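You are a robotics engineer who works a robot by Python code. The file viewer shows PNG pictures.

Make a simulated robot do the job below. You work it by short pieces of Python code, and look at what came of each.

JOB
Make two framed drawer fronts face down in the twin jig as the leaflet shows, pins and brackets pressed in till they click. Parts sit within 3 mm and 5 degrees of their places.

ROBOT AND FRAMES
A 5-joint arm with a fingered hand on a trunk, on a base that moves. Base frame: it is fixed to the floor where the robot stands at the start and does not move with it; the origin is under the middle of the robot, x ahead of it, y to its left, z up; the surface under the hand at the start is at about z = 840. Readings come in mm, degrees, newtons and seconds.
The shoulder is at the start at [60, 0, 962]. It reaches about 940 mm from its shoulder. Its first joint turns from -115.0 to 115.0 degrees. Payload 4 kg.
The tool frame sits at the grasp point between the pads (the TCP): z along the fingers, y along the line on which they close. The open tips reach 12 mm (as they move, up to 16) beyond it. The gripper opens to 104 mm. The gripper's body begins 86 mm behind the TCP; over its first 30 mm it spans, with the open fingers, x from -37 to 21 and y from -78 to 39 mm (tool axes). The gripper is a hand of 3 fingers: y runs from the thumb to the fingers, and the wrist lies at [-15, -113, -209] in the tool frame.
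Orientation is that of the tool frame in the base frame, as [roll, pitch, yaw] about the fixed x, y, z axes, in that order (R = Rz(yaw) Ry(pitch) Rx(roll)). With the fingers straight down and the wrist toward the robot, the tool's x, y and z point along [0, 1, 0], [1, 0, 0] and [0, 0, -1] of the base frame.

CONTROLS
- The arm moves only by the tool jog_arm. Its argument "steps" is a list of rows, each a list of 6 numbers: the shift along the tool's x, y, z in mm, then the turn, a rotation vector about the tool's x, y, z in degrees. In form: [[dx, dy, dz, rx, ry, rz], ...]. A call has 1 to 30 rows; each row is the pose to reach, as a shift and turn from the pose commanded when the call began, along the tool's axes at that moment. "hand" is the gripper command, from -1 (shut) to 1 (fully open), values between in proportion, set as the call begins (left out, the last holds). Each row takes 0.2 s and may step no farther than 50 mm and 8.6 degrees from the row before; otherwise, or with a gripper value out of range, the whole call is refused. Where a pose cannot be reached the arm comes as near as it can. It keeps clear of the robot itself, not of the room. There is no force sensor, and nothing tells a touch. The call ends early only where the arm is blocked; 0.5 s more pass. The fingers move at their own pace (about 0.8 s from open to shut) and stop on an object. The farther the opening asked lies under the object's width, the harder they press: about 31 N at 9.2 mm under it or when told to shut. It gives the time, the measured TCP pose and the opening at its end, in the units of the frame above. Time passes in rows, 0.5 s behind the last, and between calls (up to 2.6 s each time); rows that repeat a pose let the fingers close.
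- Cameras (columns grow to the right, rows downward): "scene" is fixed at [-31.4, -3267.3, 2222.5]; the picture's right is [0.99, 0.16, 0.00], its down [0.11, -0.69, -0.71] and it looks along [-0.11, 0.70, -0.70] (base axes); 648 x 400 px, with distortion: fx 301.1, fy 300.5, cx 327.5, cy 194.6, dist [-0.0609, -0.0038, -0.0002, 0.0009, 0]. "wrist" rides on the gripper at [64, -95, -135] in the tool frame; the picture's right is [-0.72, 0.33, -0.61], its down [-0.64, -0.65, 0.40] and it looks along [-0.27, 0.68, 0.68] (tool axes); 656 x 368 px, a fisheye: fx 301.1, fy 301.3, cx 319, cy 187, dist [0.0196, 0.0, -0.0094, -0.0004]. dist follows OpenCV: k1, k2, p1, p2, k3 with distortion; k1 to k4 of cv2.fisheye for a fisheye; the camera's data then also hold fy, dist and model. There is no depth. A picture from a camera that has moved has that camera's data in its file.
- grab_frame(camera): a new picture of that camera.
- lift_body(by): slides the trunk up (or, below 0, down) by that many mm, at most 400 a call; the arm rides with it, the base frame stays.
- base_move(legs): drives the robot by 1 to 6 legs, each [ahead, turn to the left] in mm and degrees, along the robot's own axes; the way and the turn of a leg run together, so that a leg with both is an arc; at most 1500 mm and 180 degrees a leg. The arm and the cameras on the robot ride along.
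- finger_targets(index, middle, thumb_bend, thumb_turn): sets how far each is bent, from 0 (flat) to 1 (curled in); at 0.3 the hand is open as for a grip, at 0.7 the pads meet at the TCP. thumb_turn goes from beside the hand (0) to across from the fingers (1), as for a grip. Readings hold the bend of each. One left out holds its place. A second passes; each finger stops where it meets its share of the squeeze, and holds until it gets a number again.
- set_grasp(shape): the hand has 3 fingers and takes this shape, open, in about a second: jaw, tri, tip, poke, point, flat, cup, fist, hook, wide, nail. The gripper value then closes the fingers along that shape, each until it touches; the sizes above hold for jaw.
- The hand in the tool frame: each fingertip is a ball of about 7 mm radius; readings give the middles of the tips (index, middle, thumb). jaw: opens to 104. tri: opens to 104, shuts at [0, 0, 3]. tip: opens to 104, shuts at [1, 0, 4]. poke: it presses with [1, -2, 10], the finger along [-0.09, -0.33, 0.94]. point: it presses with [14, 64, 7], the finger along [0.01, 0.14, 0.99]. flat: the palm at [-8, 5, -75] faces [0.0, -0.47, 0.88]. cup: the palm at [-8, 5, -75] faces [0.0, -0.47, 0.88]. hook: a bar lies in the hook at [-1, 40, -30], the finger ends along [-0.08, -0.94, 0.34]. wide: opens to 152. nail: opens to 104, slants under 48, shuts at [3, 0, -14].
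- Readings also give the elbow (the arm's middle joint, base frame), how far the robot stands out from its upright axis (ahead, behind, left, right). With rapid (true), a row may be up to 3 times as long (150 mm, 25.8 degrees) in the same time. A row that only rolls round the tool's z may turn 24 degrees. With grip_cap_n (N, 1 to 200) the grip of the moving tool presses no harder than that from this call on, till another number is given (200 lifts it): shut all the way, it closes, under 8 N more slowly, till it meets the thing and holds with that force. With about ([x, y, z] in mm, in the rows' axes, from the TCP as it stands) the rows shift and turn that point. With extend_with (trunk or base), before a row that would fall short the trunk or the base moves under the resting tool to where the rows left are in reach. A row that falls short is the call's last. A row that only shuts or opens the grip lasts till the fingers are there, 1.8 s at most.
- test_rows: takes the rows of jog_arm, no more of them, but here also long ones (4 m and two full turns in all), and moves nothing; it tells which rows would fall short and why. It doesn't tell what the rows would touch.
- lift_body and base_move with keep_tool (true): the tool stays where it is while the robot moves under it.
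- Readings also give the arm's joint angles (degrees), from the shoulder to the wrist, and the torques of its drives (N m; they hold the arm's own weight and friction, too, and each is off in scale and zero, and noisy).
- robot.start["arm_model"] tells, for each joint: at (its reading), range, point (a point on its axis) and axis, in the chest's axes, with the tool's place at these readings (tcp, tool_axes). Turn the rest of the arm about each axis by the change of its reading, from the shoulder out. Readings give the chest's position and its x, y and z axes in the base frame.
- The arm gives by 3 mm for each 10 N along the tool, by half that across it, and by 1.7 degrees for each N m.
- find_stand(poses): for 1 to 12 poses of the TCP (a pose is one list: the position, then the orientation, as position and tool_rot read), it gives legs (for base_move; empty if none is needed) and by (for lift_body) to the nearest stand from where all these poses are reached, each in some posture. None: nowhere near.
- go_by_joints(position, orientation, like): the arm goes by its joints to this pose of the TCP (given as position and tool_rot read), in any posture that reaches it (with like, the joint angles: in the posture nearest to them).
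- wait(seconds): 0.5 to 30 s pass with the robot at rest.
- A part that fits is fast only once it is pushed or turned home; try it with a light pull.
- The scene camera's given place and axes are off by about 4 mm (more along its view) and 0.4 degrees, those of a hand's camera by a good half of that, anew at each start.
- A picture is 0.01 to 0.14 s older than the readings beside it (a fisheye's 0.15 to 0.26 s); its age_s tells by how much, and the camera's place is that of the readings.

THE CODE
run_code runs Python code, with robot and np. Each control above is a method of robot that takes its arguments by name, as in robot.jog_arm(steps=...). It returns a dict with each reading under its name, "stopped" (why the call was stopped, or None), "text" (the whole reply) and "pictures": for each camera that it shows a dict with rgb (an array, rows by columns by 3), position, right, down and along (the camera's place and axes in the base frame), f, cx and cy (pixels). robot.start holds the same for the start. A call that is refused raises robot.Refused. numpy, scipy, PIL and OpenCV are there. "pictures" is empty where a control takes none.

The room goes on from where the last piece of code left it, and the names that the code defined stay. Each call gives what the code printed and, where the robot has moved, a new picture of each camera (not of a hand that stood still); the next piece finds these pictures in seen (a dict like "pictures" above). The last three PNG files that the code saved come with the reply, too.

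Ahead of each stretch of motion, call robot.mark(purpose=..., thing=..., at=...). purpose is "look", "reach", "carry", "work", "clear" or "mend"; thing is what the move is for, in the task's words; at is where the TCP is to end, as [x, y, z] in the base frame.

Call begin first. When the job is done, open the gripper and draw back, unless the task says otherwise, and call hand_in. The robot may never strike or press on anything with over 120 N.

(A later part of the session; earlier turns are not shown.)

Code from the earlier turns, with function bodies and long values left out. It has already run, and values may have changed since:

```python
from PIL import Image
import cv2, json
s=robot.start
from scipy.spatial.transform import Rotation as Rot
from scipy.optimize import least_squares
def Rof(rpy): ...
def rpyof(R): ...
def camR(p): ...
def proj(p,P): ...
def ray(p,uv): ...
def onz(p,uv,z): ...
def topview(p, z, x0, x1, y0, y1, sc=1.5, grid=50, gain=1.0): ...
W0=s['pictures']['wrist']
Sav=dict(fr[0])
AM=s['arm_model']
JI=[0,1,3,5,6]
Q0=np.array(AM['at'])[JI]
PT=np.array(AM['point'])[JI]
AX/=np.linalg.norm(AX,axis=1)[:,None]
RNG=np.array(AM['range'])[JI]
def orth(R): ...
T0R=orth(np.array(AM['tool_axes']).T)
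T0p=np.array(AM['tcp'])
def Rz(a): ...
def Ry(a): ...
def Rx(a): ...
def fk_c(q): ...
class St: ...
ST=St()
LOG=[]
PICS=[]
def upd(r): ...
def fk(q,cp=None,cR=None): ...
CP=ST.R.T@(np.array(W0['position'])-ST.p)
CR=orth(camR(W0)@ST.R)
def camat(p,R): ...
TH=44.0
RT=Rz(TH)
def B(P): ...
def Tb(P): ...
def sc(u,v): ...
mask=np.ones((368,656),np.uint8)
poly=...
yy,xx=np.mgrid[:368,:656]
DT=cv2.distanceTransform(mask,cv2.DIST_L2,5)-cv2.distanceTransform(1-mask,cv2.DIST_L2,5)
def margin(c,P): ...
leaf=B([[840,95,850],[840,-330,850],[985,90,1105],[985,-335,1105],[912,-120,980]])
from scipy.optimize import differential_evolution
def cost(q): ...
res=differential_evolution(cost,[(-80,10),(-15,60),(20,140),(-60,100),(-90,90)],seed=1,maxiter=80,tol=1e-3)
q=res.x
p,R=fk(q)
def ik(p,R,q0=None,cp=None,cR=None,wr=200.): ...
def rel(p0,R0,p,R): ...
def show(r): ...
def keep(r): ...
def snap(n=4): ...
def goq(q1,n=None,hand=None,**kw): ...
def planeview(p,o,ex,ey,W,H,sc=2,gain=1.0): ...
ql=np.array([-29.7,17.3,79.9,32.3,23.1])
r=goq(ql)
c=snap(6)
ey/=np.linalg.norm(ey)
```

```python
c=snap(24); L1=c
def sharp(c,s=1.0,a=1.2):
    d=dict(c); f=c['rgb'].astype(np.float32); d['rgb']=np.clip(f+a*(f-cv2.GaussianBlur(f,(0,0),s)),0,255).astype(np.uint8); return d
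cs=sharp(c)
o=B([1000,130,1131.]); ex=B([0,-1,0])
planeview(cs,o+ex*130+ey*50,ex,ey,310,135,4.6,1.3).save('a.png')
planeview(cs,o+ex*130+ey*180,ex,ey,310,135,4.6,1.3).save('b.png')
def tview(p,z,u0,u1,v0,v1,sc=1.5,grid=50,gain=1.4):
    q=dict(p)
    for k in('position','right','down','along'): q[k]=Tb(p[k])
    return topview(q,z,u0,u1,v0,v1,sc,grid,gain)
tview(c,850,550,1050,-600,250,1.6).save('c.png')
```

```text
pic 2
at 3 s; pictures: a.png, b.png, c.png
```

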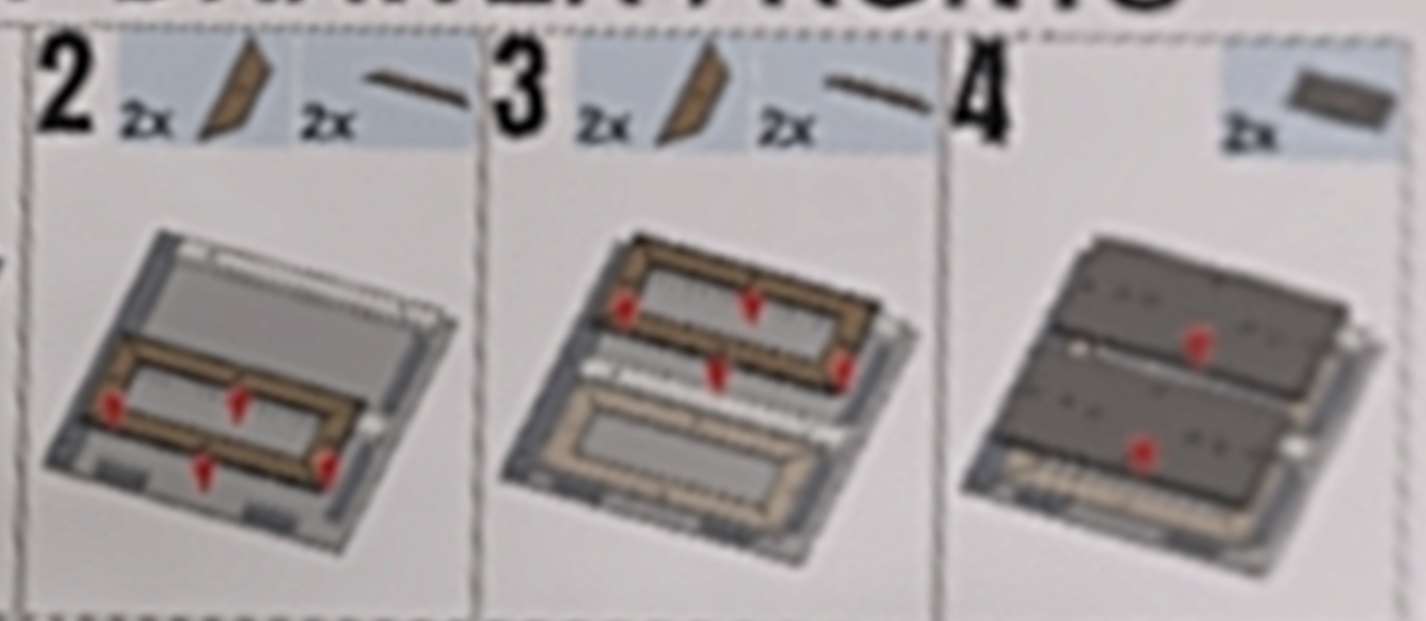

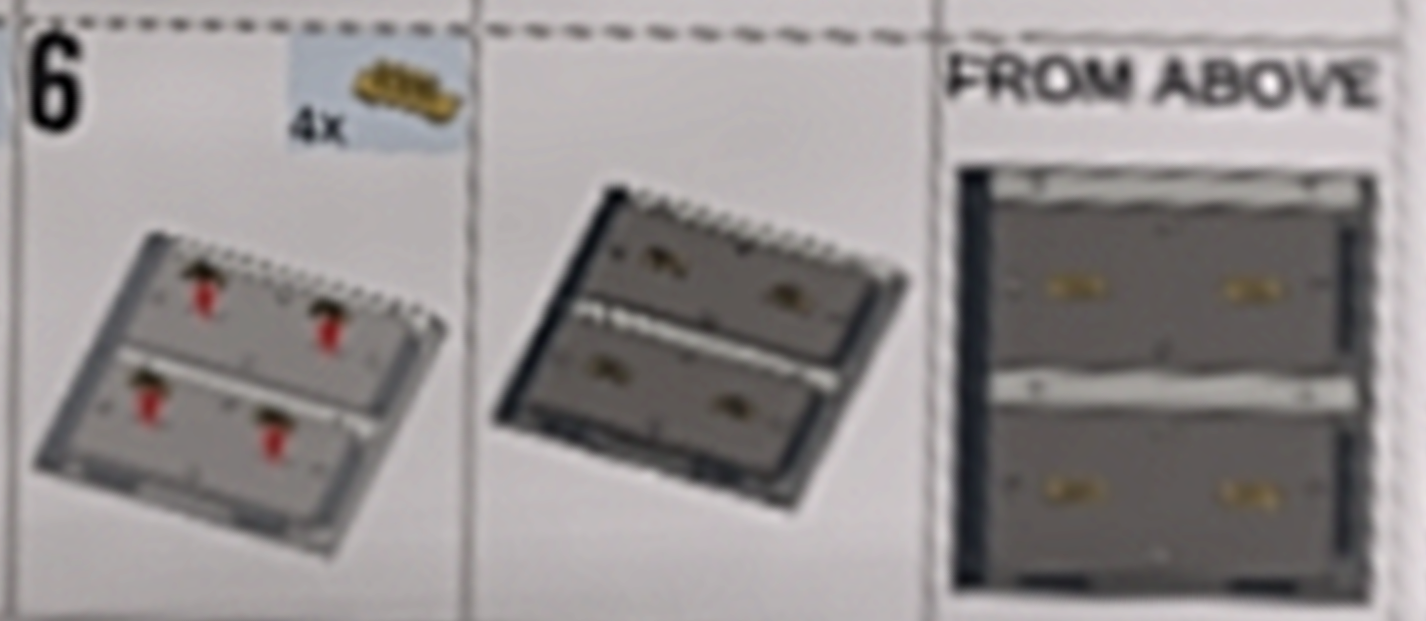

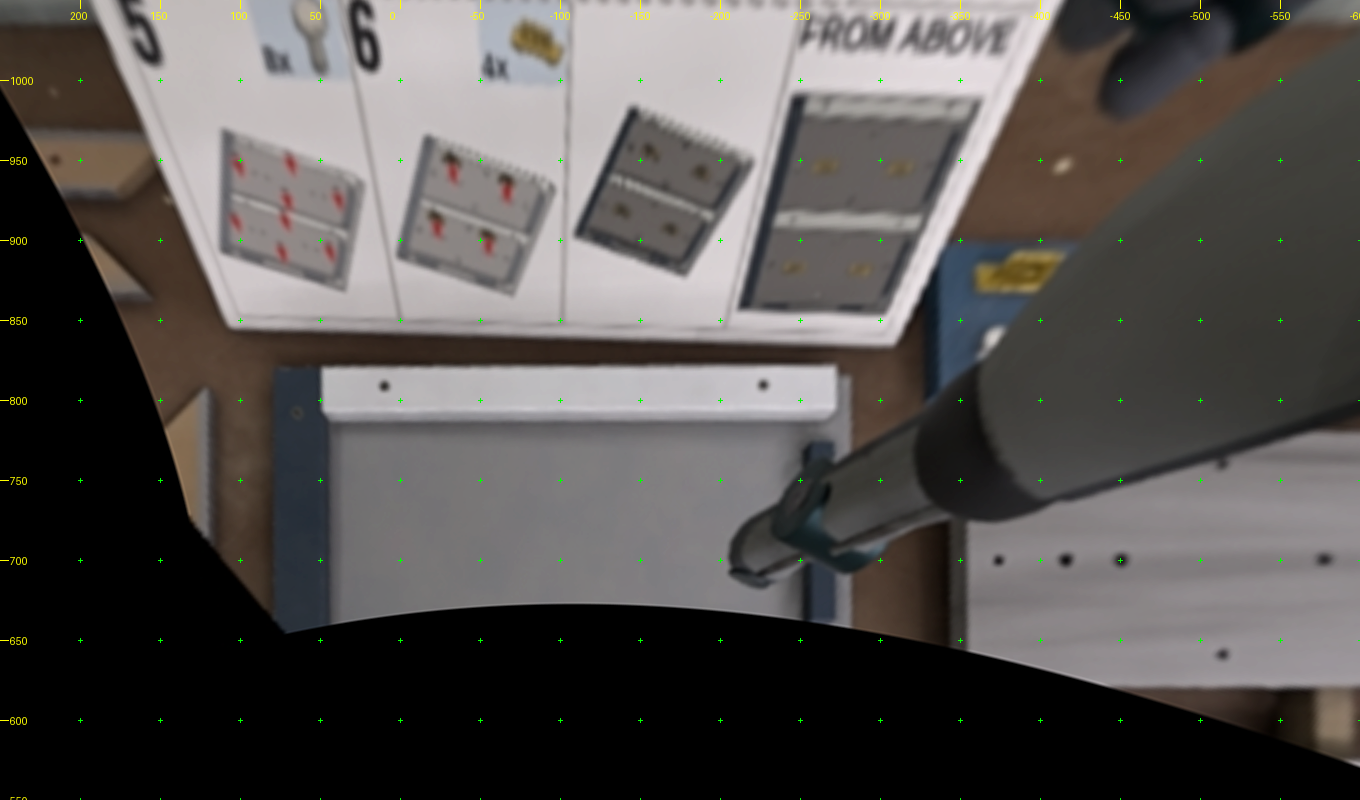

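```python
def rect(u0,u1,v0,v1,z): return B([[u,v,z] for u in(u0,(u0+u1)/2,u1) for v in(v0,(v0+v1)/2,v1)])
def bestview(P,qref,wq=0.5,zmin=980,umax=700,mg=8,seed=1):
    def cost(q):
        p,R=fk(q); c=camat(p,R); m=margin(c,P); t=Tb(p)
        d=np.linalg.norm(P-c['position'],axis=1); h=c['position'][2]-P[:,2]
        return (d*np.sqrt(d/np.maximum(h,1))).mean()+8*np.maximum(0,mg-m).sum()+3*max(0,zmin-p[2])+3*max(0,t[0]-umax)+wq*np.abs(q-qref).sum()
    res=differential_evolution(cost,[(-110,60),(-15,60),(20,140),(-60,110),(-90,90)],seed=seed,maxiter=80,tol=1e-3)
    q=res.x; p,R=fk(q); c=camat(p,R); print(q,res.fun,Tb(p),rpyof(R),Tb(c['position']),margin(c,P)); return q
qj=bestview(rect(430,820,-280,80,850),ST.q)
qs=bestview(rect(440,980,100,450,845),qj)
```

```text
[-18.59  12.64  80.42  76.67  20.74] 535.4910601367454 [ 489.29 -224.78 1066.72] [-152.61   -3.62   88.15] [ 510.7  -173.13 1234.98] [  7.99  79.    26.36  60.2  133.    31.     8.    10.     8.79]
[-61.35  14.83  75.24  65.13  13.93] 645.023371586737 [ 559.56  143.49 1090.89] [-167.15   -5.8   138.66] [ 493.25  184.22 1250.21] [ 8.   84.09 22.    9.   94.07 65.    8.79 59.    8.  ]
at 3 s; pictures: none, as the robot has not moved
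```

```python
robot.mark(purpose='look',thing='twin jig',at=[float(x) for x in fk(qj)[0]])
goq(qj); J1=snap(10)
robot.mark(purpose='look',thing='frame strips',at=[float(x) for x in fk(qs)[0]])
goq(qs); S1=snap(10)
tview(J1,848,380,880,-380,180,2.2).save('a.png')
tview(S1,846,380,1040,-50,520,1.9).save('b.png')
Image.fromarray(J1['rgb']).resize((1312,736),Image.LANCZOS).save('c.png')
```

```text
t 5.5 stop None T [ 490.4 -223.9 1067.6] rpy [-152.4, -3.6, 88.1] w 103.6 q [-18.6  12.8  80.2  76.9  20.9] tau [ -0.33 -11.45  -8.12  -0.34   0.04] base [ 0.4  0.5 -0.1] cz 962.0
pic 3
t 8.8 stop None T [ 559.53  142.65 1091.6 ] rpy [-167.2, -5.8, 138.6] w 103.6 q [-61.3  14.8  75.2  65.2  13.9] tau [ -1.02 -12.96  -7.72  -0.74   0.04] base [ 0.4  0.5 -0.1] cz 962.0
pic 4
at 9 s; pictures: scene, wrist, a.png, b.png, c.png
```

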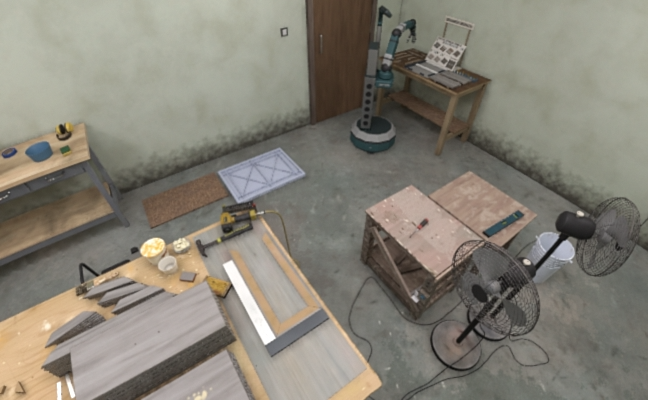

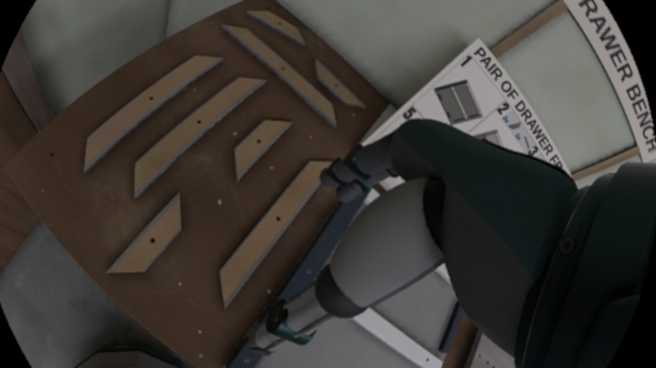

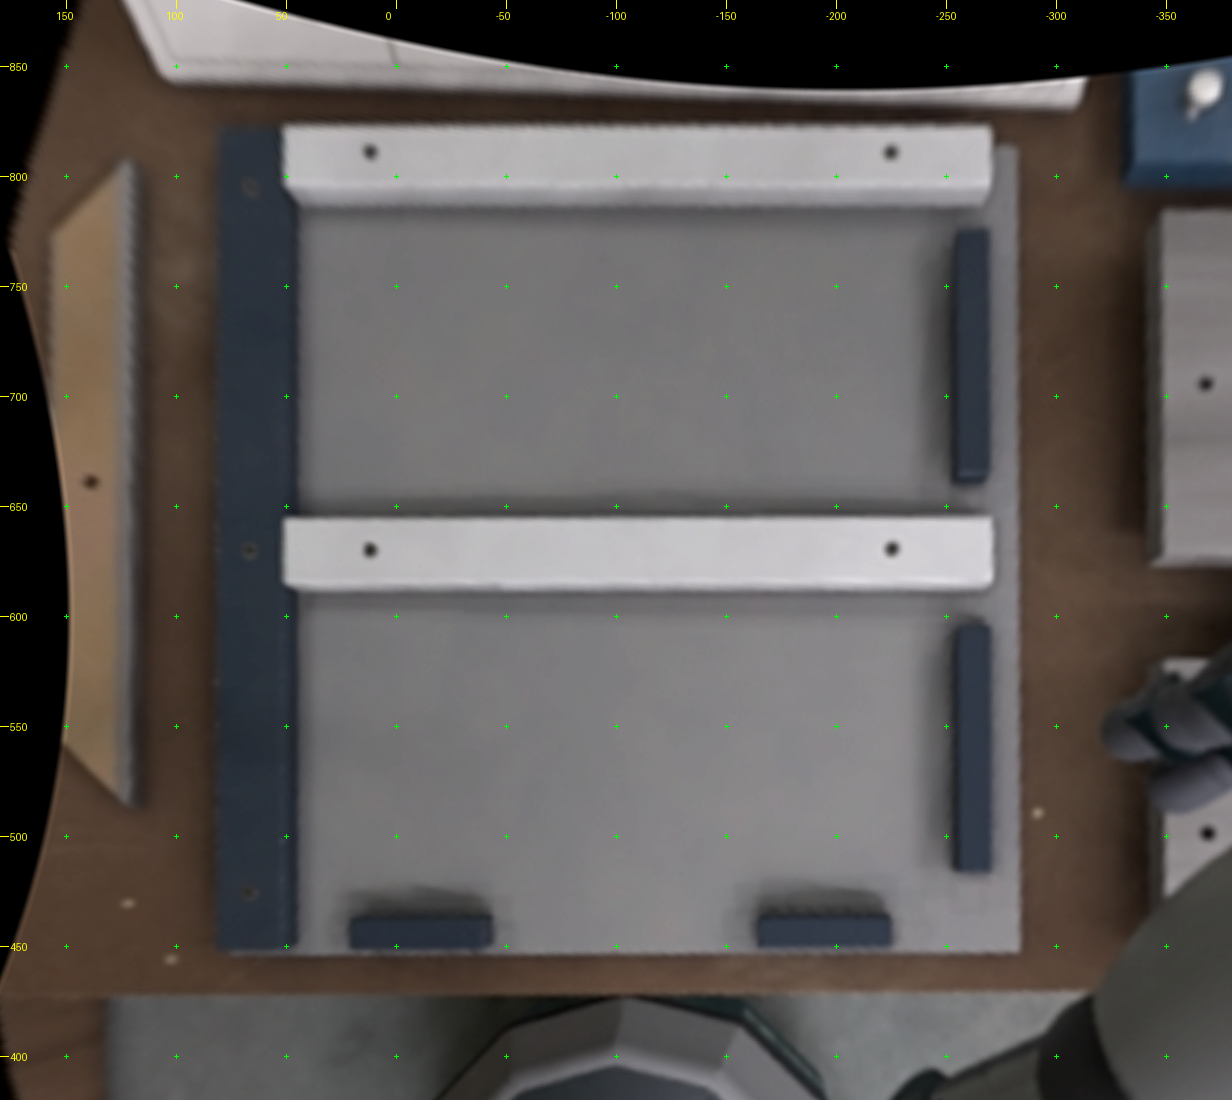

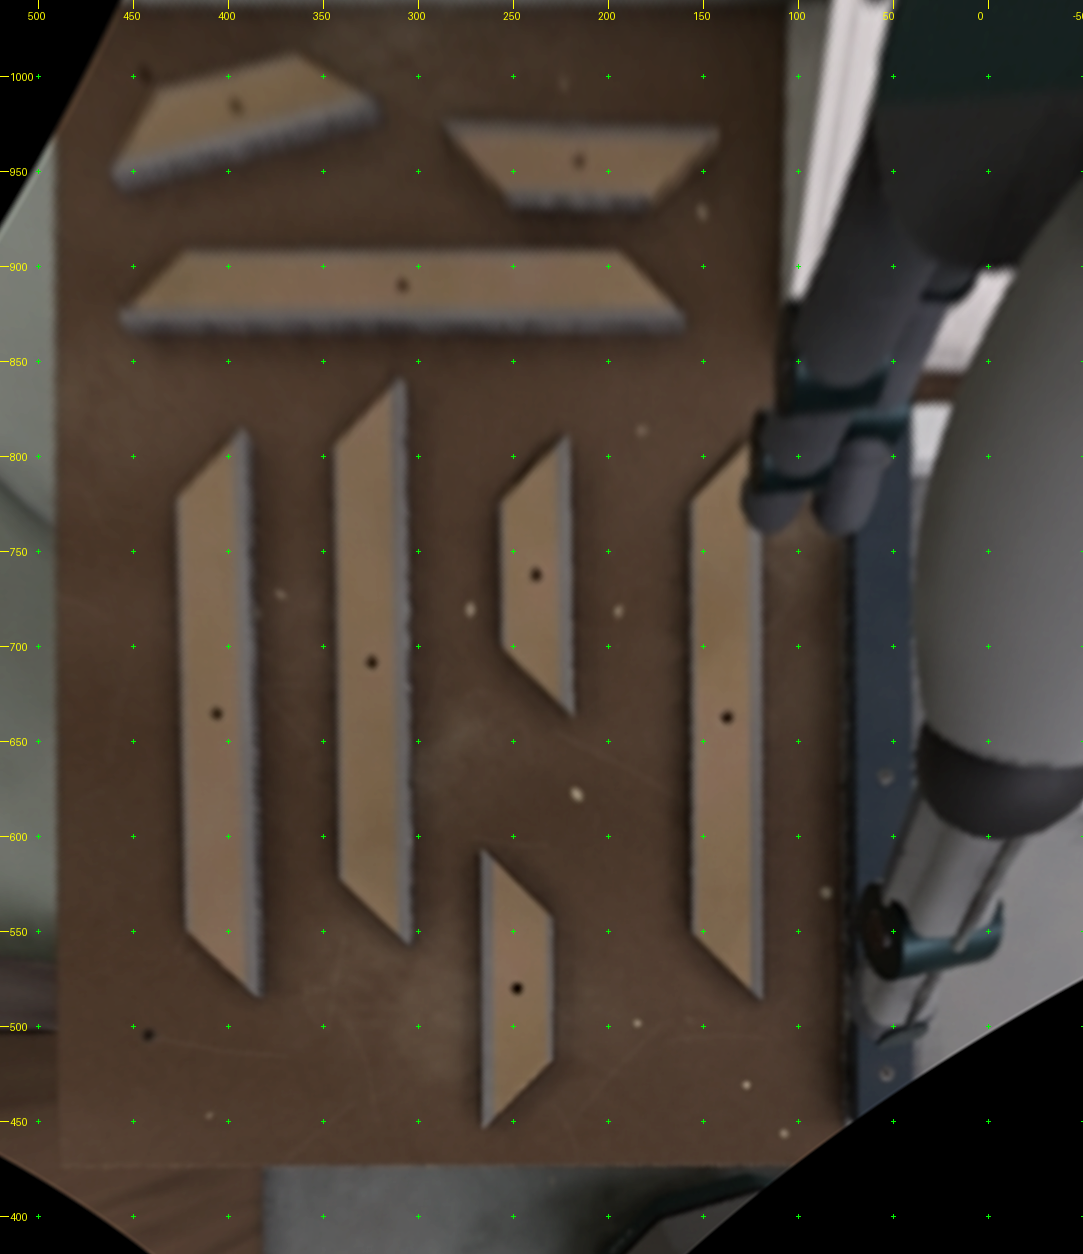

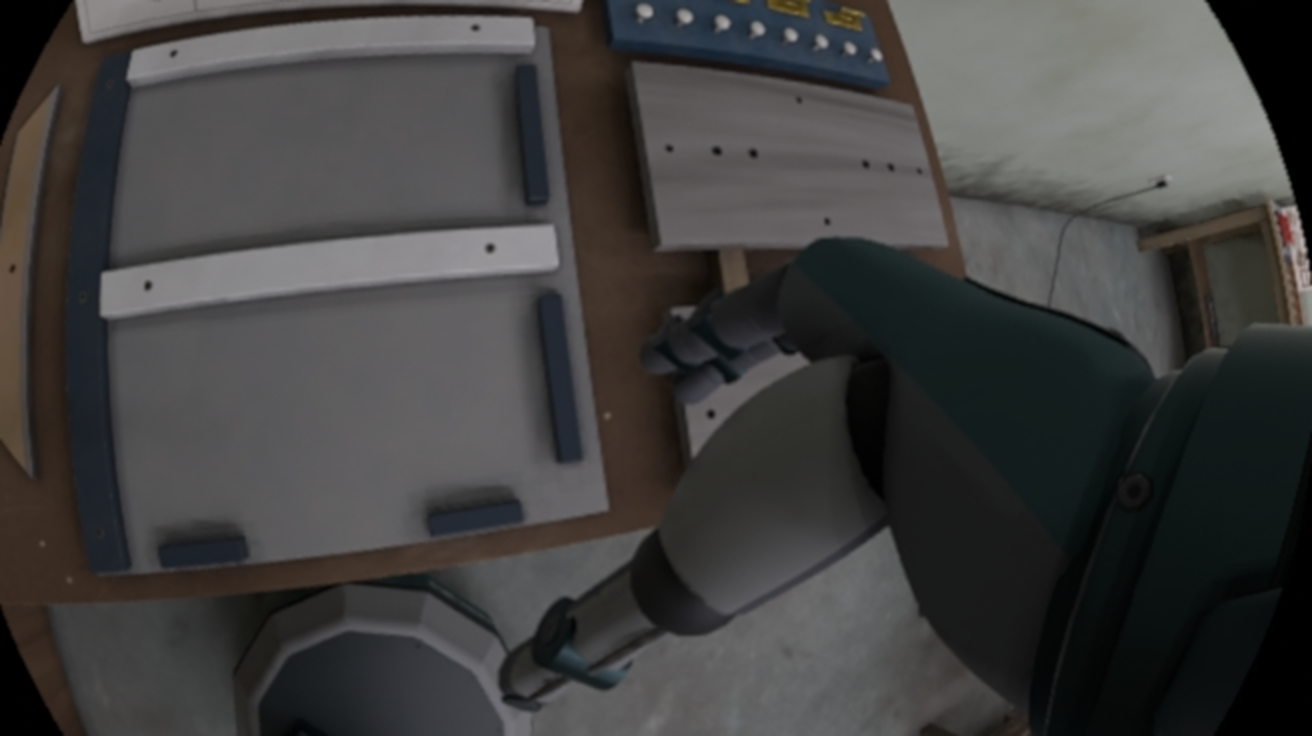

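```python
def tgrid(c,z,u,v,half,sc):
    n=int(2*half*sc); U=u+half-(np.arange(n)+.5)/sc; V=v+half-(np.arange(n)+.5)/sc
    P=B(np.stack(np.broadcast_arrays(U[:,None],V[None,:],np.full((1,1),float(z))),-1))
    uv=proj(c,P).astype(np.float32)
    return cv2.remap(c['rgb'].astype(np.float32),uv[...,0],uv[...,1],cv2.INTER_CUBIC),U,V,uv
def blob(c,u,v,z,sign=-1,search=7,rad=3):
    sc=4; im,U,V,uv=tgrid(c,z,u,v,search+3*rad,sc)
    if uv.min()<0 or uv[...,0].max()>655 or uv[...,1].max()>367:
        m=proj(c,B([u,v,z]))
        if not(3<m[0]<652 and 3<m[1]<364): return None
    g=im.mean(2)*sign; d=cv2.GaussianBlur(g,(0,0),rad*sc*.55)-cv2.GaussianBlur(g,(0,0),rad*sc*1.1)
    k=3*rad*sc; k=int(k); dd=d[k:-k,k:-k]; i,j=np.unravel_index(dd.argmax(),dd.shape); i+=k;j+=k
    w=np.maximum(d-0.6*d[i,j],0); I,J=np.mgrid[:len(U),:len(V)]; w[np.hypot(I-i,J-j)>rad*sc*1.3]=0
    uu=(w.sum(1)@U)/w.sum(); vv=(w.sum(0)@V)/w.sum()
    return proj(c,B([uu,vv,z])),np.array([uu,vv]),d[i,j]
tview(PICS[0],872,380,950,-720,-150,1.9).save('a.png')
tview(J1,872,380,950,-720,-150,1.9).save('b.png')
tview(S1,855,380,880,-380,180,2.0).save('c.png')
```

```text
at 9 s; pictures: a.png, b.png, c.png
```

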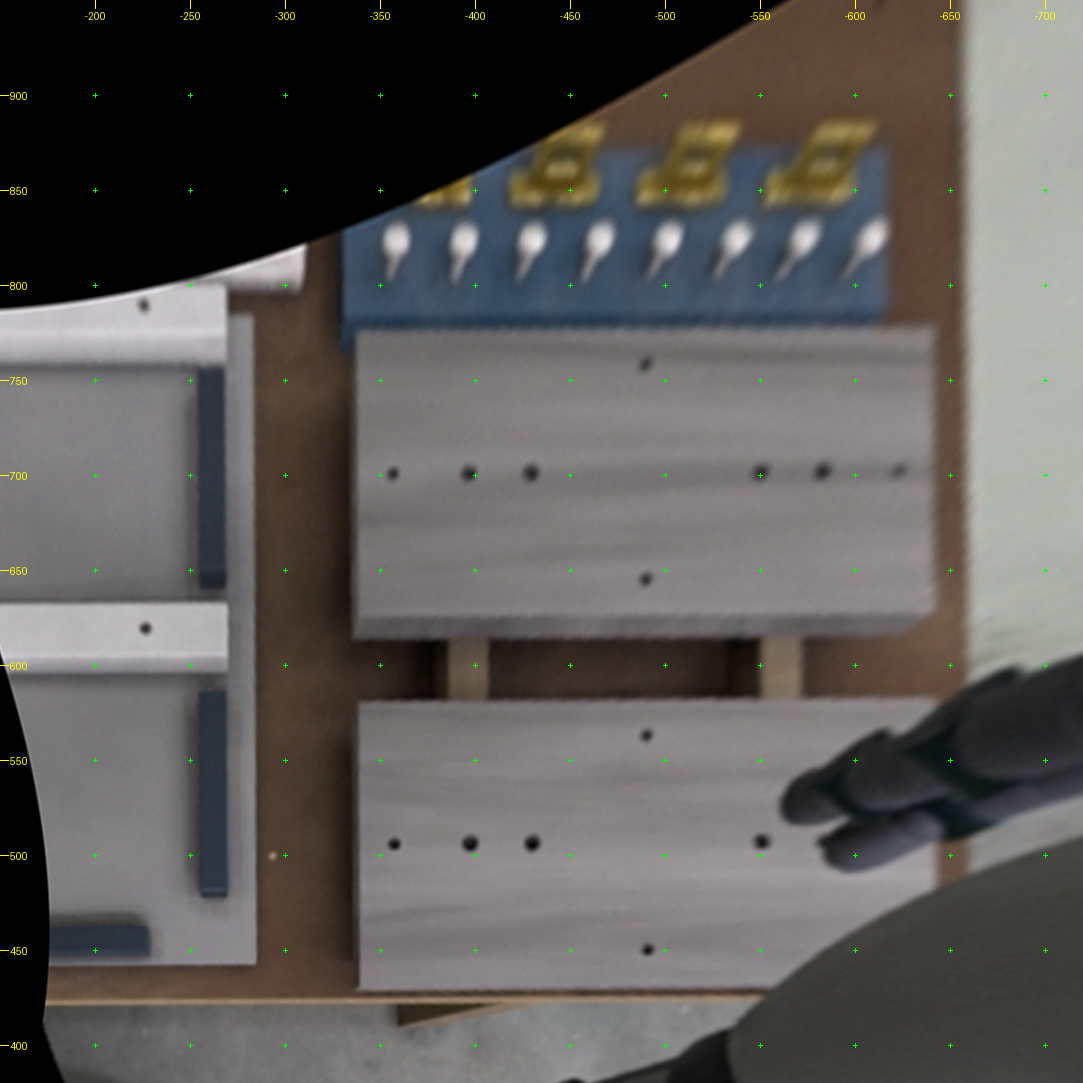

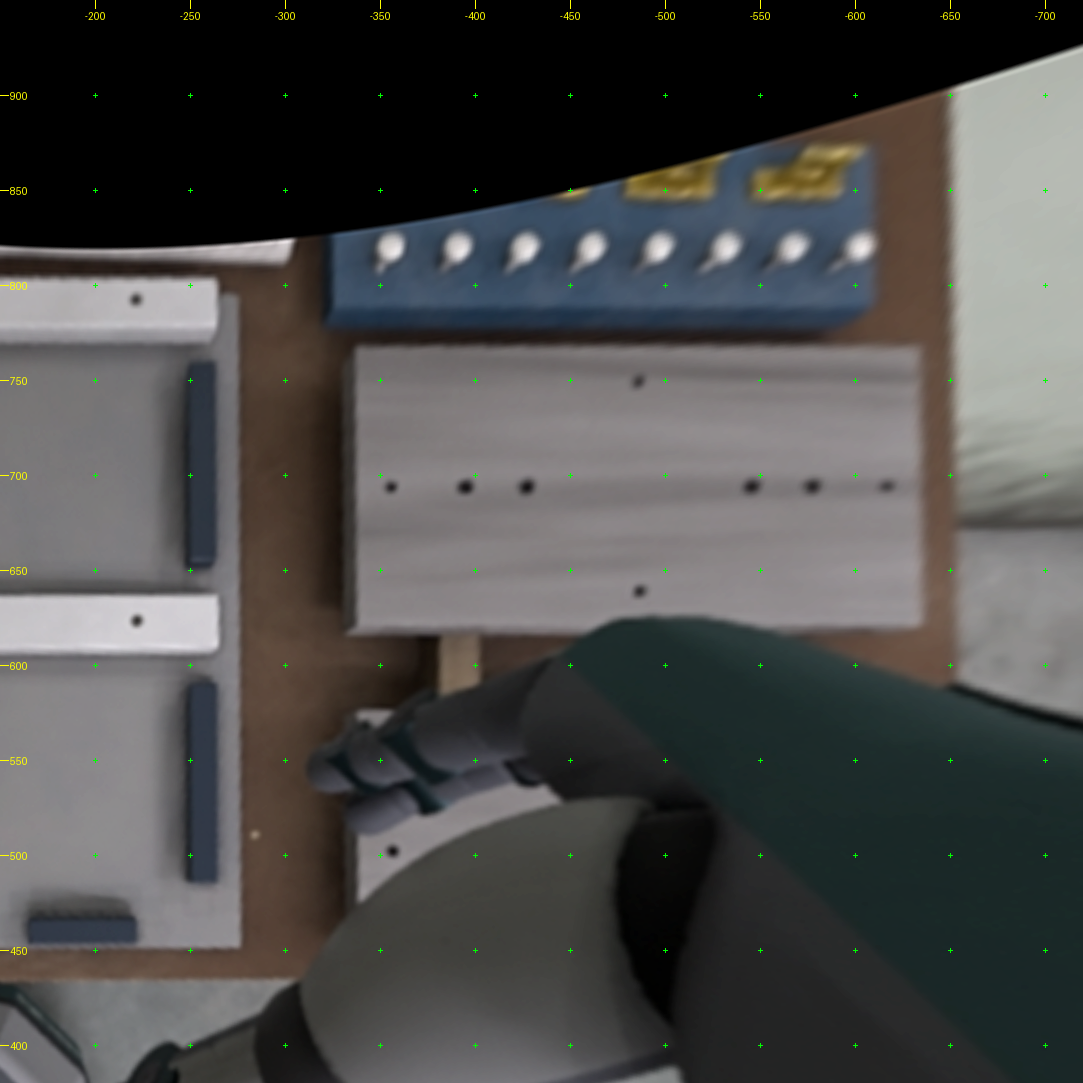

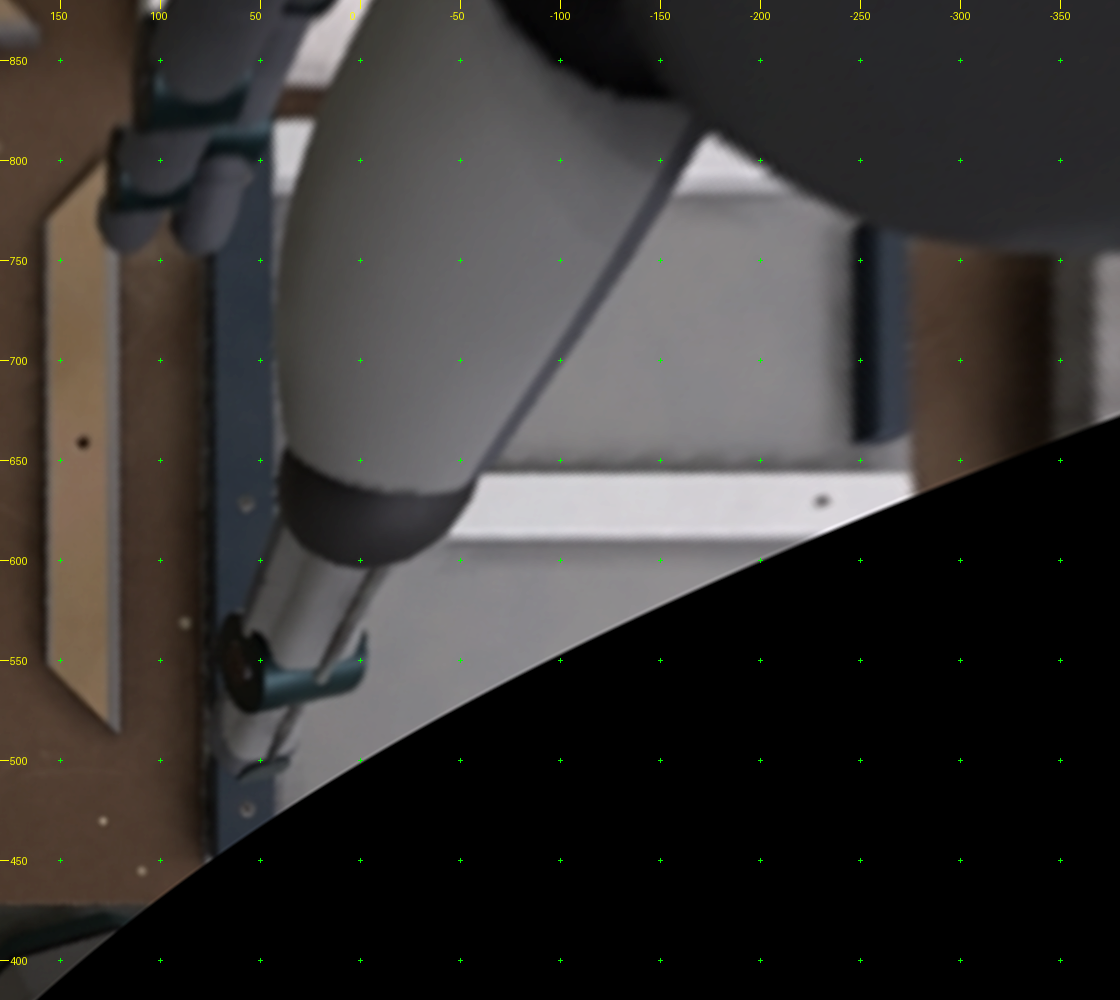

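```python
OBS=[]
def add(i,name,u,v,z,sign=-1,search=6,rad=3):
    b=blob(PICS[i],u,v,z,sign,search,rad)
    if b is None: print('no',i,name); return
    OBS[:]=[o for o in OBS if not(o[0]==i and o[1]==name)]
    OBS.append((i,name,b[0],B([*b[1],z]))); print(i,name,b[1],round(float(b[2]),1))
for n,(u,v) in dict(pfL=(701,-357),pfb1=(701,-397),pfb2=(701,-429),pfb3=(702,-550),pfb4=(702,-583),pfR=(703,-623),pfF=(759,-490),pfN=(645,-490),pnL=(506,-357),mR=(619,-227),fR=(790,-226)).items(): add(0,n,u,v,872)
add(0,'sp1',500,-293,872,1,rad=2)
for n,(u,v) in dict(pfL=(694,-355),pfb1=(694,-394),pfb2=(694,-427),pfb3=(694,-545),pfb4=(694,-577),pfR=(694,-616),pfF=(749,-486),pfN=(639,-486),pnL=(502,-356),mR=(623,-222),fR=(792,-222)).items(): add(3,n,u,v,872)
add(3,'sp1',511,-284,872,1,rad=2)
for n,(u,v) in dict(fL=(811,12),mL=(630,12),L1=(661,139)).items(): add(3,n,u,v,848)
for n,(u,v) in dict(sp2=(470,122),sp3=(444,102)).items(): add(3,n,u,v,848,1,rad=2)
for n,(u,v) in dict(sc1=(474,67),sc2=(630,67),sc3=(795,66)).items(): add(3,n,u,v,848,1,3,rad=4)
for n,(u,v) in dict(pfL=(700,-374),pfb1=(700,-416),pfb2=(700,-450),pfb3=(700,-577),pfN=(641,-514),fR=(810,-227),fL=(809,10),S3=(950,216)).items(): add(2,n,u,v,850)
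add(2,'sc3',792,65,850,1,3,rad=4); add(2,'sp4',925,145,850,1,rad=2)
for n,(u,v) in dict(L1=(663,137),L2=(692,324),L3=(664,406),L4=(890,308),S1=(520,248),S2=(738,238),S3=(955,215),S4=(985,396)).items(): add(4,n,u,v,846)
add(4,'mR',630,-231,855)
for n,(u,v) in dict(sp2=(470,127),sp3=(444,107),sp4=(929,150),sp5=(622,217),sp6=(719,272),sp7=(719,195),sp8=(570,85),sp9=(502,185),sp10=(814,182)).items(): add(4,n,u,v,846,1,rad=2)
for n,(u,v) in dict(sc1=(475,56),sc2=(628,57)).items(): add(4,n,u,v,855,1,3,rad=4)
HE=np.zeros(6); PC={}; PTS={}
def camfix(c,he=None,pc=None):
    he=HE if he is None else he
    p,R=c['tp'],c['tR']
    if pc is not None: p=p+pc[:3]; R=Rot.from_rotvec(np.radians(pc[3:])).as_matrix()@R
    M=(CR@Rot.from_rotvec(np.radians(he[3:])).as_matrix().T)@R.T
    d=dict(c); d.update(position=p+R@(CPn+he[:3]),right=M[0],down=M[1],along=M[2]); return d
CPn=CP.copy()
for c in PICS: print(c['tR'].T@(c['position']-c['tp']), np.degrees(Rot.from_matrix(orth(camR(c)@c['tR']).T@CR).as_rotvec()))
```

```text
0 pfL [ 700.59 -356.93] 21.6
0 pfb1 [ 700.6  -397.09] 22.3
0 pfb2 [ 700.86 -429.78] 20.6
0 pfb3 [ 701.27 -550.53] 18.5
0 pfb4 [ 701.63 -582.94] 18.0
0 pfR [ 701.94 -623.09] 11.1
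0 pfF [ 758.13 -489.9 ] 14.0
0 pfN [ 644.98 -490.11] 21.3
0 pnL [ 505.5  -357.68] 31.3
0 mR [ 619.18 -226.66] 37.5
no 0 fR
0 sp1 [ 499.48 -293.57] 18.0
3 pfL [ 693.53 -355.91] 23.6
3 pfb1 [ 693.58 -395.14] 27.2
3 pfb2 [ 693.65 -427.41] 26.0
3 pfb3 [ 693.81 -545.74] 22.0
3 pfb4 [ 693.91 -577.74] 20.7
3 pfR [ 694.01 -616.9 ] 15.2
3 pfF [ 749.07 -486.11] 14.8
3 pfN [ 638.7  -486.76] 23.2
3 pnL [ 501.91 -356.76] 30.6
3 mR [ 623.22 -222.13] 40.6
3 fR [ 792.22 -221.64] 31.5
3 sp1 [ 510.64 -284.19] 15.1
3 fL [810.89  11.65] 29.7
3 mL [629.9   11.67] 37.1
3 L1 [660.8  138.48] 18.5
3 sp2 [469.33 121.65] 11.2
3 sp3 [443.9  102.19] 10.3
3 sc1 [472.67  64.06] 1.4
3 sc2 [627.21  66.3 ] 2.3
3 sc3 [793.78  66.16] 2.1
2 pfL [ 699.56 -374.23] 26.1
2 pfb1 [ 699.88 -416.25] 28.3
2 pfb2 [ 699.84 -450.77] 25.8
2 pfb3 [ 700.2  -577.76] 20.3
2 pfN [ 640.87 -514.29] 22.9
2 fR [ 809.32 -227.11] 34.7
2 fL [808.59   9.67] 34.9
no 2 S3
2 sc3 [791.43  63.41] 2.1
2 sp4 [931.12 140.82] 9.1
4 L1 [662.3  137.21] 22.3
4 L2 [691.3  324.18] 18.7
4 L3 [664.29 405.8 ] 17.4
4 L4 [889.72 308.03] 9.8
4 S1 [519.73 247.79] 26.2
4 S2 [737.36 237.78] 19.0
4 S3 [954.97 215.05] 7.3
4 S4 [983.94 395.71] 7.0
4 mR [ 629.35 -231.12] 24.7
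4 sp2 [468.94 127.05] 18.3
4 sp3 [443.43 107.29] 14.5
4 sp4 [928.23 150.51] 6.3
4 sp5 [621.87 216.34] 18.7
4 sp6 [719.1  272.34] 13.7
4 sp7 [718.31 194.54] 11.6
4 sp8 [570.21  85.06] 12.2
4 sp9 [501.43 184.46] 14.7
4 sp10 [813.37 182.4 ] 5.6
4 sc1 [473.36  55.76] 8.1
4 sc2 [626.74  56.41] 6.8
[  61.85  -95.43 -136.04] [0. 0. 0.]
[  64.32  -95.41 -138.09] [0.16 0.02 0.12]
[  64.32  -95.41 -138.09] [0.16 0.02 0.12]
[  64.41  -95.47 -134.9 ] [-0.06  0.04  0.14]
[  65.58  -95.11 -136.9 ] [-0.03 -0.08  0.14]
at 9 s; pictures: none, as the robot has not moved
```

```python
PICS[0]['q']=Q0.copy()
for i,l in zip((0,1,3,4),LOG):
    c=PICS[i]; cp=np.array(l['chest position']); cR=orth(np.array(l['chest axes']).T)
    p,R=fk(c['q'],cp,cR)
    print(i,'cam in fk',R.T@(c['position']-p),np.degrees(Rot.from_matrix(orth(camR(c)@R).T@CR).as_rotvec()),'tcp-fk',R.T@(c['tp']-p),cp)
print(PICS[4]['position'],repr(PICS[4]['right']))
def camfix(c,he=None,pc=None):
    he=HE if he is None else he
    M0=orth(camR(c)); p=np.array(c['position'],float)
    if pc is not None: p=p+pc[:3]; M0=M0@Rot.from_rotvec(np.radians(pc[3:])).as_matrix().T
    R=(CR.T@M0).T   # tool orientation
    M=(CR@Rot.from_rotvec(np.radians(he[3:])).as_matrix().T)@R.T
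    d=dict(c); d.update(position=p+R@he[:3],right=M[0],down=M[1],along=M[2]); return d
def BA(sp=0.3,sr=0.03,spx=0.25,extra=None,verbose=True):
    global HE
    from collections import Counter
    cnt=Counter(o[1] for o in OBS); names=[n for n in cnt if cnt[n]>1]; ob=[o for o in OBS if o[1] in names]
    pis=sorted({o[0] for o in ob}); X0=np.array([PTS.get(n,next(o[3] for o in ob if o[1]==n)) for n in names])
    by={i:([names.index(o[1]) for o in ob if o[0]==i],np.array([o[2] for o in ob if o[0]==i])) for i in pis}
    def f(x):
        he=x[:6]; pc=x[6:6+6*len(pis)].reshape(-1,6); X=x[6+6*len(pis):].reshape(-1,3); r=[he[:3]/2,he[3:]/.25,pc[:,:3].ravel()/sp,pc[:,3:].ravel()/sr]
        for k,i in enumerate(pis): r.append(((proj(camfix(PICS[i],he,pc[k]),X[by[i][0]])-by[i][1])/spx).ravel())
        if extra: r.append(extra(he,dict(zip(names,X))))
        return np.concatenate(r)
    r=least_squares(f,np.r_[HE,np.zeros(6*len(pis)),X0.ravel()],loss='soft_l1',f_scale=2)
    x=r.x; HE=x[:6]; pc=x[6:6+6*len(pis)].reshape(-1,6); X=x[6+6*len(pis):].reshape(-1,3)
    cov=np.linalg.inv(r.jac.T@r.jac); sd=np.sqrt(np.diag(cov))
    for k,i in enumerate(pis): PC[i]=pc[k]
    for k,n in enumerate(names): PTS[n]=X[k]
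    print('HE',HE,'sd',sd[:6],'cost',r.cost,len(ob))
    if verbose:
        for k,i in enumerate(pis):
            e=proj(camfix(PICS[i],HE,pc[k]),X[by[i][0]])-by[i][1]; print(i,pc[k],'rms',np.sqrt((e**2).mean()).round(2),'max',np.abs(e).max().round(2))
        for k,n in enumerate(names): print(n,Tb(X[k]),sd[6+6*len(pis)+3*k+2].round(1))
OBS[:]=[o for o in OBS if not o[1].startswith('sc')]
BA()
```

```text
0 cam in fk [  64.8   -95.09 -136.71] [-0.   -0.03  0.05] tcp-fk [ 2.79  0.29 -0.72] [ -0.   -0.6 962. ]
1 cam in fk [  64.29  -95.97 -136.74] [-0.03 -0.04  0.15] tcp-fk [-0.22 -0.14  0.97] [  0.1  -0.5 962. ]
3 cam in fk [  65.57  -95.94 -135.55] [-0.02  0.01  0.04] tcp-fk [ 1.25 -0.46 -0.62] [  0.2  -0.5 962. ]
4 cam in fk [  65.18  -95.17 -137.1 ] [-0.08 -0.05  0.17] tcp-fk [-0.39  0.02 -0.26] [ -0.   -0.5 962. ]
[ 224.9  477.3 1252. ] array([ 0.88, -0.17,  0.45])
HE [ 1.16 -3.54  0.37 -0.29 -0.01 -0.25] sd [1.02 0.99 0.93 0.14 0.08 0.1 ] cost 13.173273099355239 40
0 [ 0.08  0.36 -0.34  0.02  0.03  0.01] rms 0.11 max 0.29
2 [ 0.04 -0.13  0.01 -0.02 -0.01  0.01] rms 0.07 max 0.19
3 [-0.06 -0.34  0.42 -0.03 -0.02 -0.02] rms 0.09 max 0.23
4 [-0.06  0.11 -0.05  0.02  0.01 -0.  ] rms 0.11 max 0.24
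pfL [ 691.13 -350.46  881.05] 1.4
pfb1 [ 691.61 -389.46  880.8 ] 1.4
pfb2 [ 691.58 -420.99  881.26] 1.4
pfb3 [ 692.14 -537.64  881.84] 1.6
pfb4 [ 692.05 -568.47  882.49] 1.8
pfR [ 692.19 -606.85  882.85] 1.9
pfF [ 745.76 -477.99  882.77] 1.7
pfN [ 637.56 -479.56  881.34] 1.5
pnL [ 502.57 -352.54  878.88] 1.7
mR [ 626.86 -221.61  862.19] 1.4
sp1 [ 510.9  -292.66  841.82] 1.9
fR [ 801.42 -220.69  863.86] 2.7
fL [798.04   6.77 866.7 ] 4.6
L1 [659.57 139.8  850.74] 1.9
sp2 [467.69 127.95 842.35] 2.1
sp3 [442.   107.96 842.47] 2.1
sp4 [943.56 152.49 834.2 ] 1.7
at 9 s; pictures: none, as the robot has not moved
```

```python
def cam(i): return camfix(PICS[i],HE,PC.get(i))
def prof(c,z,p0,p1,wid=20,step=.25):
    p0=np.array(p0,float);p1=np.array(p1,float);L=np.linalg.norm(p1-p0);d=(p1-p0)/L;n=np.array([-d[1],d[0]])
    t=np.arange(0,L,step);w=np.linspace(-wid/2,wid/2,max(3,int(wid*2)))
    P=p0+t[:,None,None]*d+w[None,:,None]*n; P=B(np.concatenate([P,np.full(P.shape[:2]+(1,),float(z))],-1))
    uv=proj(c,P).astype(np.float32); im=cv2.remap(c['rgb'].astype(np.float32),uv[...,0],uv[...,1],cv2.INTER_CUBIC)
    return p0+t[:,None]*d,im.mean(1)
def edges(c,z,p0,p1,wid=20,thr=1.5):
    from scipy.ndimage import gaussian_filter1d as gf
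    from scipy.signal import find_peaks
    P,g=prof(c,z,p0,p1,wid); d=gf(g,2,axis=0,order=1)*4; m=np.linalg.norm(d,axis=1)/1.73
    pk,_=find_peaks(m,height=thr,prominence=thr*.6)
    return [(P[k].round(1).tolist(),round(float(d[k].mean()),1)) for k in pk]
for i in (0,3):
    print('pic',i,Tb(cam(i)['position']))
    for z in (846,862):
        print(z,'near right',edges(cam(i),z,(540,-235),(540,-300),40))
        print(z,'far right',edges(cam(i),z,(710,-235),(710,-300),40))
        print(z,'u cut',edges(cam(i),z,(410,-200),(680,-200),20))
for i in (2,3,4):
    print('pic',i,Tb(cam(i)['position']))
    for z in (846,862):
        print(z,'left far',edges(cam(i),z,(710,20),(710,170),30))
        if i!=2: print(z,'left near',edges(cam(i),z,(580 if i==3 else 470,20),(580 if i==3 else 470,170),10))
        print(z,'u cut',edges(cam(i),z,(590,-130),(840,-130),20))
print(edges(cam(4),846,(710,-220),(710,-300),40))
print(edges(cam(4),862,(710,-220),(710,-300),40))
```

```text
pic 0 [ 387.44 -269.7  1155.09]
846 near right [([540.0, -243.5], -5.3), ([540.0, -249.8], -4.0), ([540.0, -266.0], 13.8), ([540.0, -273.8], 4.6), ([540.0, -277.2], 2.2), ([540.0, -282.5], -22.1), ([540.0, -285.2], 2.2)]
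846 far right [([710.0, -241.8], -4.2), ([710.0, -248.5], -6.5), ([710.0, -264.5], 12.0), ([710.0, -272.0], 3.0), ([710.0, -281.0], -16.1)]
846 u cut [([414.5, -200.0], -1.8), ([423.2, -200.0], 17.5), ([426.2, -200.0], -12.2), ([445.8, -200.0], 17.6), ([448.0, -200.0], -7.4), ([451.0, -200.0], -7.0), ([455.0, -200.0], -3.2), ([471.5, -200.0], 4.2), ([476.2, -200.0], 7.9), ([606.5, -200.0], -3.1), ([614.0, -200.0], 13.1), ([622.5, -200.0], 8.0), ([626.0, -200.0], -2.4), ([654.0, -200.0], -21.9), ([657.8, -200.0], 3.3)]
862 near right [([540.0, -244.5], -5.5), ([540.0, -250.8], -4.3), ([540.0, -266.2], 14.5), ([540.0, -273.5], 4.9), ([540.0, -277.0], 2.1), ([540.0, -281.8], -23.6)]
862 far right [([710.0, -243.0], -4.6), ([710.0, -249.5], -7.1), ([710.0, -264.5], 14.0), ([710.0, -272.0], 2.8), ([710.0, -280.2], -17.7)]
862 u cut [([413.0, -200.0], -1.8), ([421.2, -200.0], 18.1), ([424.2, -200.0], -12.2), ([442.5, -200.0], 17.7), ([445.0, -200.0], -7.6), ([447.5, -200.0], -6.9), ([451.5, -200.0], -3.5), ([466.8, -200.0], 4.4), ([471.8, -200.0], 7.9), ([595.2, -200.0], -3.4), ([602.2, -200.0], 14.1), ([610.2, -200.0], 8.4), ([613.8, -200.0], -2.5), ([640.2, -200.0], -22.8), ([643.8, -200.0], 3.4)]
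pic 3 [ 511.99 -167.53 1236.9 ]
846 near right [([540.0, -237.2], -2.8), ([540.0, -251.5], -7.7), ([540.0, -255.5], 4.8), ([540.0, -270.2], 9.9), ([540.0, -283.0], -13.5)]
846 far right [([710.0, -238.0], -3.5), ([710.0, -250.5], -5.4), ([710.0, -254.2], 4.3), ([710.0, -269.2], 9.7), ([710.0, -282.0], -11.1)]
846 u cut [([429.0, -200.0], -7.5), ([445.8, -200.0], 8.1), ([449.2, -200.0], -9.3), ([462.0, -200.0], -4.0), ([468.2, -200.0], 4.1), ([476.0, -200.0], 7.6), ([600.8, -200.0], -2.2), ([609.5, -200.0], -4.3), ([613.2, -200.0], 19.0), ([619.2, -200.0], -3.1), ([646.8, -200.0], -29.4), ([650.2, -200.0], 4.5), ([655.5, -200.0], 5.4)]
862 near right [([540.0, -236.5], -2.8), ([540.0, -248.0], -8.0), ([540.0, -251.8], 4.9), ([540.0, -266.0], 10.4), ([540.0, -278.2], -14.0)]
862 far right [([710.0, -236.2], -3.5), ([710.0, -247.0], -5.3), ([710.0, -250.8], 4.5), ([710.0, -265.0], 10.1), ([710.0, -277.2], -11.2)]
862 u cut [([432.2, -200.0], -8.0), ([448.5, -200.0], 8.5), ([452.0, -200.0], -9.8), ([464.0, -200.0], -4.0), ([470.0, -200.0], 4.2), ([477.5, -200.0], 8.0), ([597.0, -200.0], -2.3), ([605.5, -200.0], -4.4), ([609.0, -200.0], 19.7), ([614.8, -200.0], -3.4), ([641.2, -200.0], -30.6), ([644.8, -200.0], 4.5), ([649.5, -200.0], 5.6)]
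pic 2 [ 592.35  -92.69 1225.96]
846 left far [([710.0, 39.2], -3.4), ([710.0, 46.5], -7.7), ([710.0, 49.8], 1.5), ([710.0, 82.0], -3.1), ([710.0, 114.8], -3.5), ([710.0, 122.5], 2.3), ([710.0, 127.5], -3.8)]
846 u cut [([670.5, -130.0], -4.0), ([672.5, -130.0], 62.0), ([674.2, -130.0], -4.1), ([779.8, -130.0], -2.0), ([785.0, -130.0], -2.4), ([789.0, -130.0], 14.3), ([794.5, -130.0], 8.2), ([798.2, -130.0], -2.5), ([823.2, -130.0], -27.3), ([839.0, -130.0], 13.5)]
862 left far [([710.0, 33.8], -3.6), ([710.0, 40.8], -7.8), ([710.0, 74.8], -3.2), ([710.0, 106.2], -3.5), ([710.0, 113.5], 4.4), ([710.0, 118.0], -4.0), ([710.0, 126.2], -6.1)]
862 u cut [([667.2, -130.0], -4.0), ([669.0, -130.0], 63.0), ([671.0, -130.0], -3.6), ([771.8, -130.0], -2.1), ([777.0, -130.0], -2.5), ([780.5, -130.0], 14.9), ([786.0, -130.0], 8.4), ([789.8, -130.0], -2.6), ([813.5, -130.0], -28.4), ([830.0, -130.0], 23.6), ([836.0, -130.0], -5.4), ([839.0, -130.0], 5.9)]
pic 3 [ 511.99 -167.53 1236.9 ]
846 left far [([710.0, 48.8], -8.9), ([710.0, 53.0], 1.9), ([710.0, 86.8], -1.1), ([710.0, 115.5], -1.7), ([710.0, 125.2], 8.3), ([710.0, 163.8], -11.0)]
846 left near [([580.0, 48.0], -9.2), ([580.0, 52.8], 2.4), ([580.0, 85.8], -1.6), ([580.0, 124.5], 8.3), ([580.0, 132.5], 1.8), ([580.0, 150.8], 5.0), ([580.0, 153.5], -35.5), ([580.0, 156.2], 5.1)]
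846 u cut [([601.0, -130.0], -2.4), ([609.2, -130.0], -3.9), ([613.0, -130.0], 16.9), ([618.8, -130.0], -2.3), ([646.2, -130.0], -28.2), ([649.8, -130.0], 4.3), ([659.0, -130.0], 3.2), ([780.8, -130.0], -2.2), ([790.0, -130.0], 9.5), ([798.0, -130.0], 7.5), ([827.0, -130.0], -23.2), ([839.0, -130.0], 11.3)]
862 left far [([710.0, 40.0], -9.2), ([710.0, 44.0], 1.8), ([710.0, 76.2], -1.1), ([710.0, 104.2], -1.8), ([710.0, 113.2], 8.5), ([710.0, 149.0], -7.5), ([710.0, 156.5], -6.1)]
862 left near [([580.0, 39.2], -9.8), ([580.0, 43.5], 2.4), ([580.0, 75.2], -1.4), ([580.0, 112.5], 8.7), ([580.0, 120.0], 1.8), ([580.0, 137.8], 5.1), ([580.0, 140.2], -37.0), ([580.0, 143.0], 5.2)]
862 u cut [([597.5, -130.0], -2.5), ([605.2, -130.0], -3.9), ([608.8, -130.0], 17.4), ([614.5, -130.0], -2.2), ([640.8, -130.0], -29.2), ([644.0, -130.0], 4.6), ([653.0, -130.0], 3.4), ([769.8, -130.0], -2.3), ([778.8, -130.0], 9.7), ([786.5, -130.0], 7.9), ([790.5, -130.0], -1.5), ([814.0, -130.0], -24.1), ([827.5, -130.0], 16.9), ([833.0, -130.0], -52.1), ([835.8, -130.0], 5.0)]
pic 4 [ 489.77  188.06 1252.48]
846 left far [([710.0, 42.8], -2.4), ([710.0, 71.5], -5.8), ([710.0, 76.8], 3.4), ([710.0, 121.0], 11.0), ([710.0, 127.5], -0.3), ([710.0, 158.2], -11.9), ([710.0, 163.8], 2.3)]
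846 left near [([470.0, 35.0], 4.8), ([470.0, 46.5], 2.6), ([470.0, 51.2], 3.0), ([470.0, 58.0], -3.2), ([470.0, 70.0], -7.5), ([470.0, 75.5], 2.3), ([470.0, 82.0], 1.9), ([470.0, 126.8], 7.7), ([470.0, 130.0], -6.7)]
846 u cut [([608.2, -130.0], -2.2), ([613.2, -130.0], 14.0), ([619.5, -130.0], -1.8), ([646.8, -130.0], -21.1), ([652.5, -130.0], 4.0), ([735.2, -130.0], -1.7), ([838.8, -130.0], -2.4)]
862 left far [([710.0, 48.5], -2.0), ([710.0, 76.2], -6.2), ([710.0, 81.0], 3.4), ([710.0, 123.8], 11.5), ([710.0, 129.5], -0.8), ([710.0, 159.8], -12.5), ([710.0, 164.8], 2.4)]
862 left near [([470.0, 42.0], 4.6), ([470.0, 56.0], 3.8), ([470.0, 63.0], -2.9), ([470.0, 74.5], -7.7), ([470.0, 80.0], 2.4), ([470.0, 86.2], 2.0), ([470.0, 129.2], 7.8), ([470.0, 132.2], -6.7)]
862 u cut [([599.5, -130.0], -2.1), ([608.5, -130.0], 14.5), ([614.5, -130.0], -1.7), ([640.5, -130.0], -21.2), ([647.0, -130.0], 3.7), ([740.8, -130.0], -1.9), ([826.0, -130.0], -5.3)]
[([710.0, -254.5], -7.1), ([710.0, -268.2], 4.3)]
[([710.0, -225.8], -3.1), ([710.0, -237.0], -7.3), ([710.0, -250.2], 4.5)]
at 9 s; pictures: none, as the robot has not moved
```

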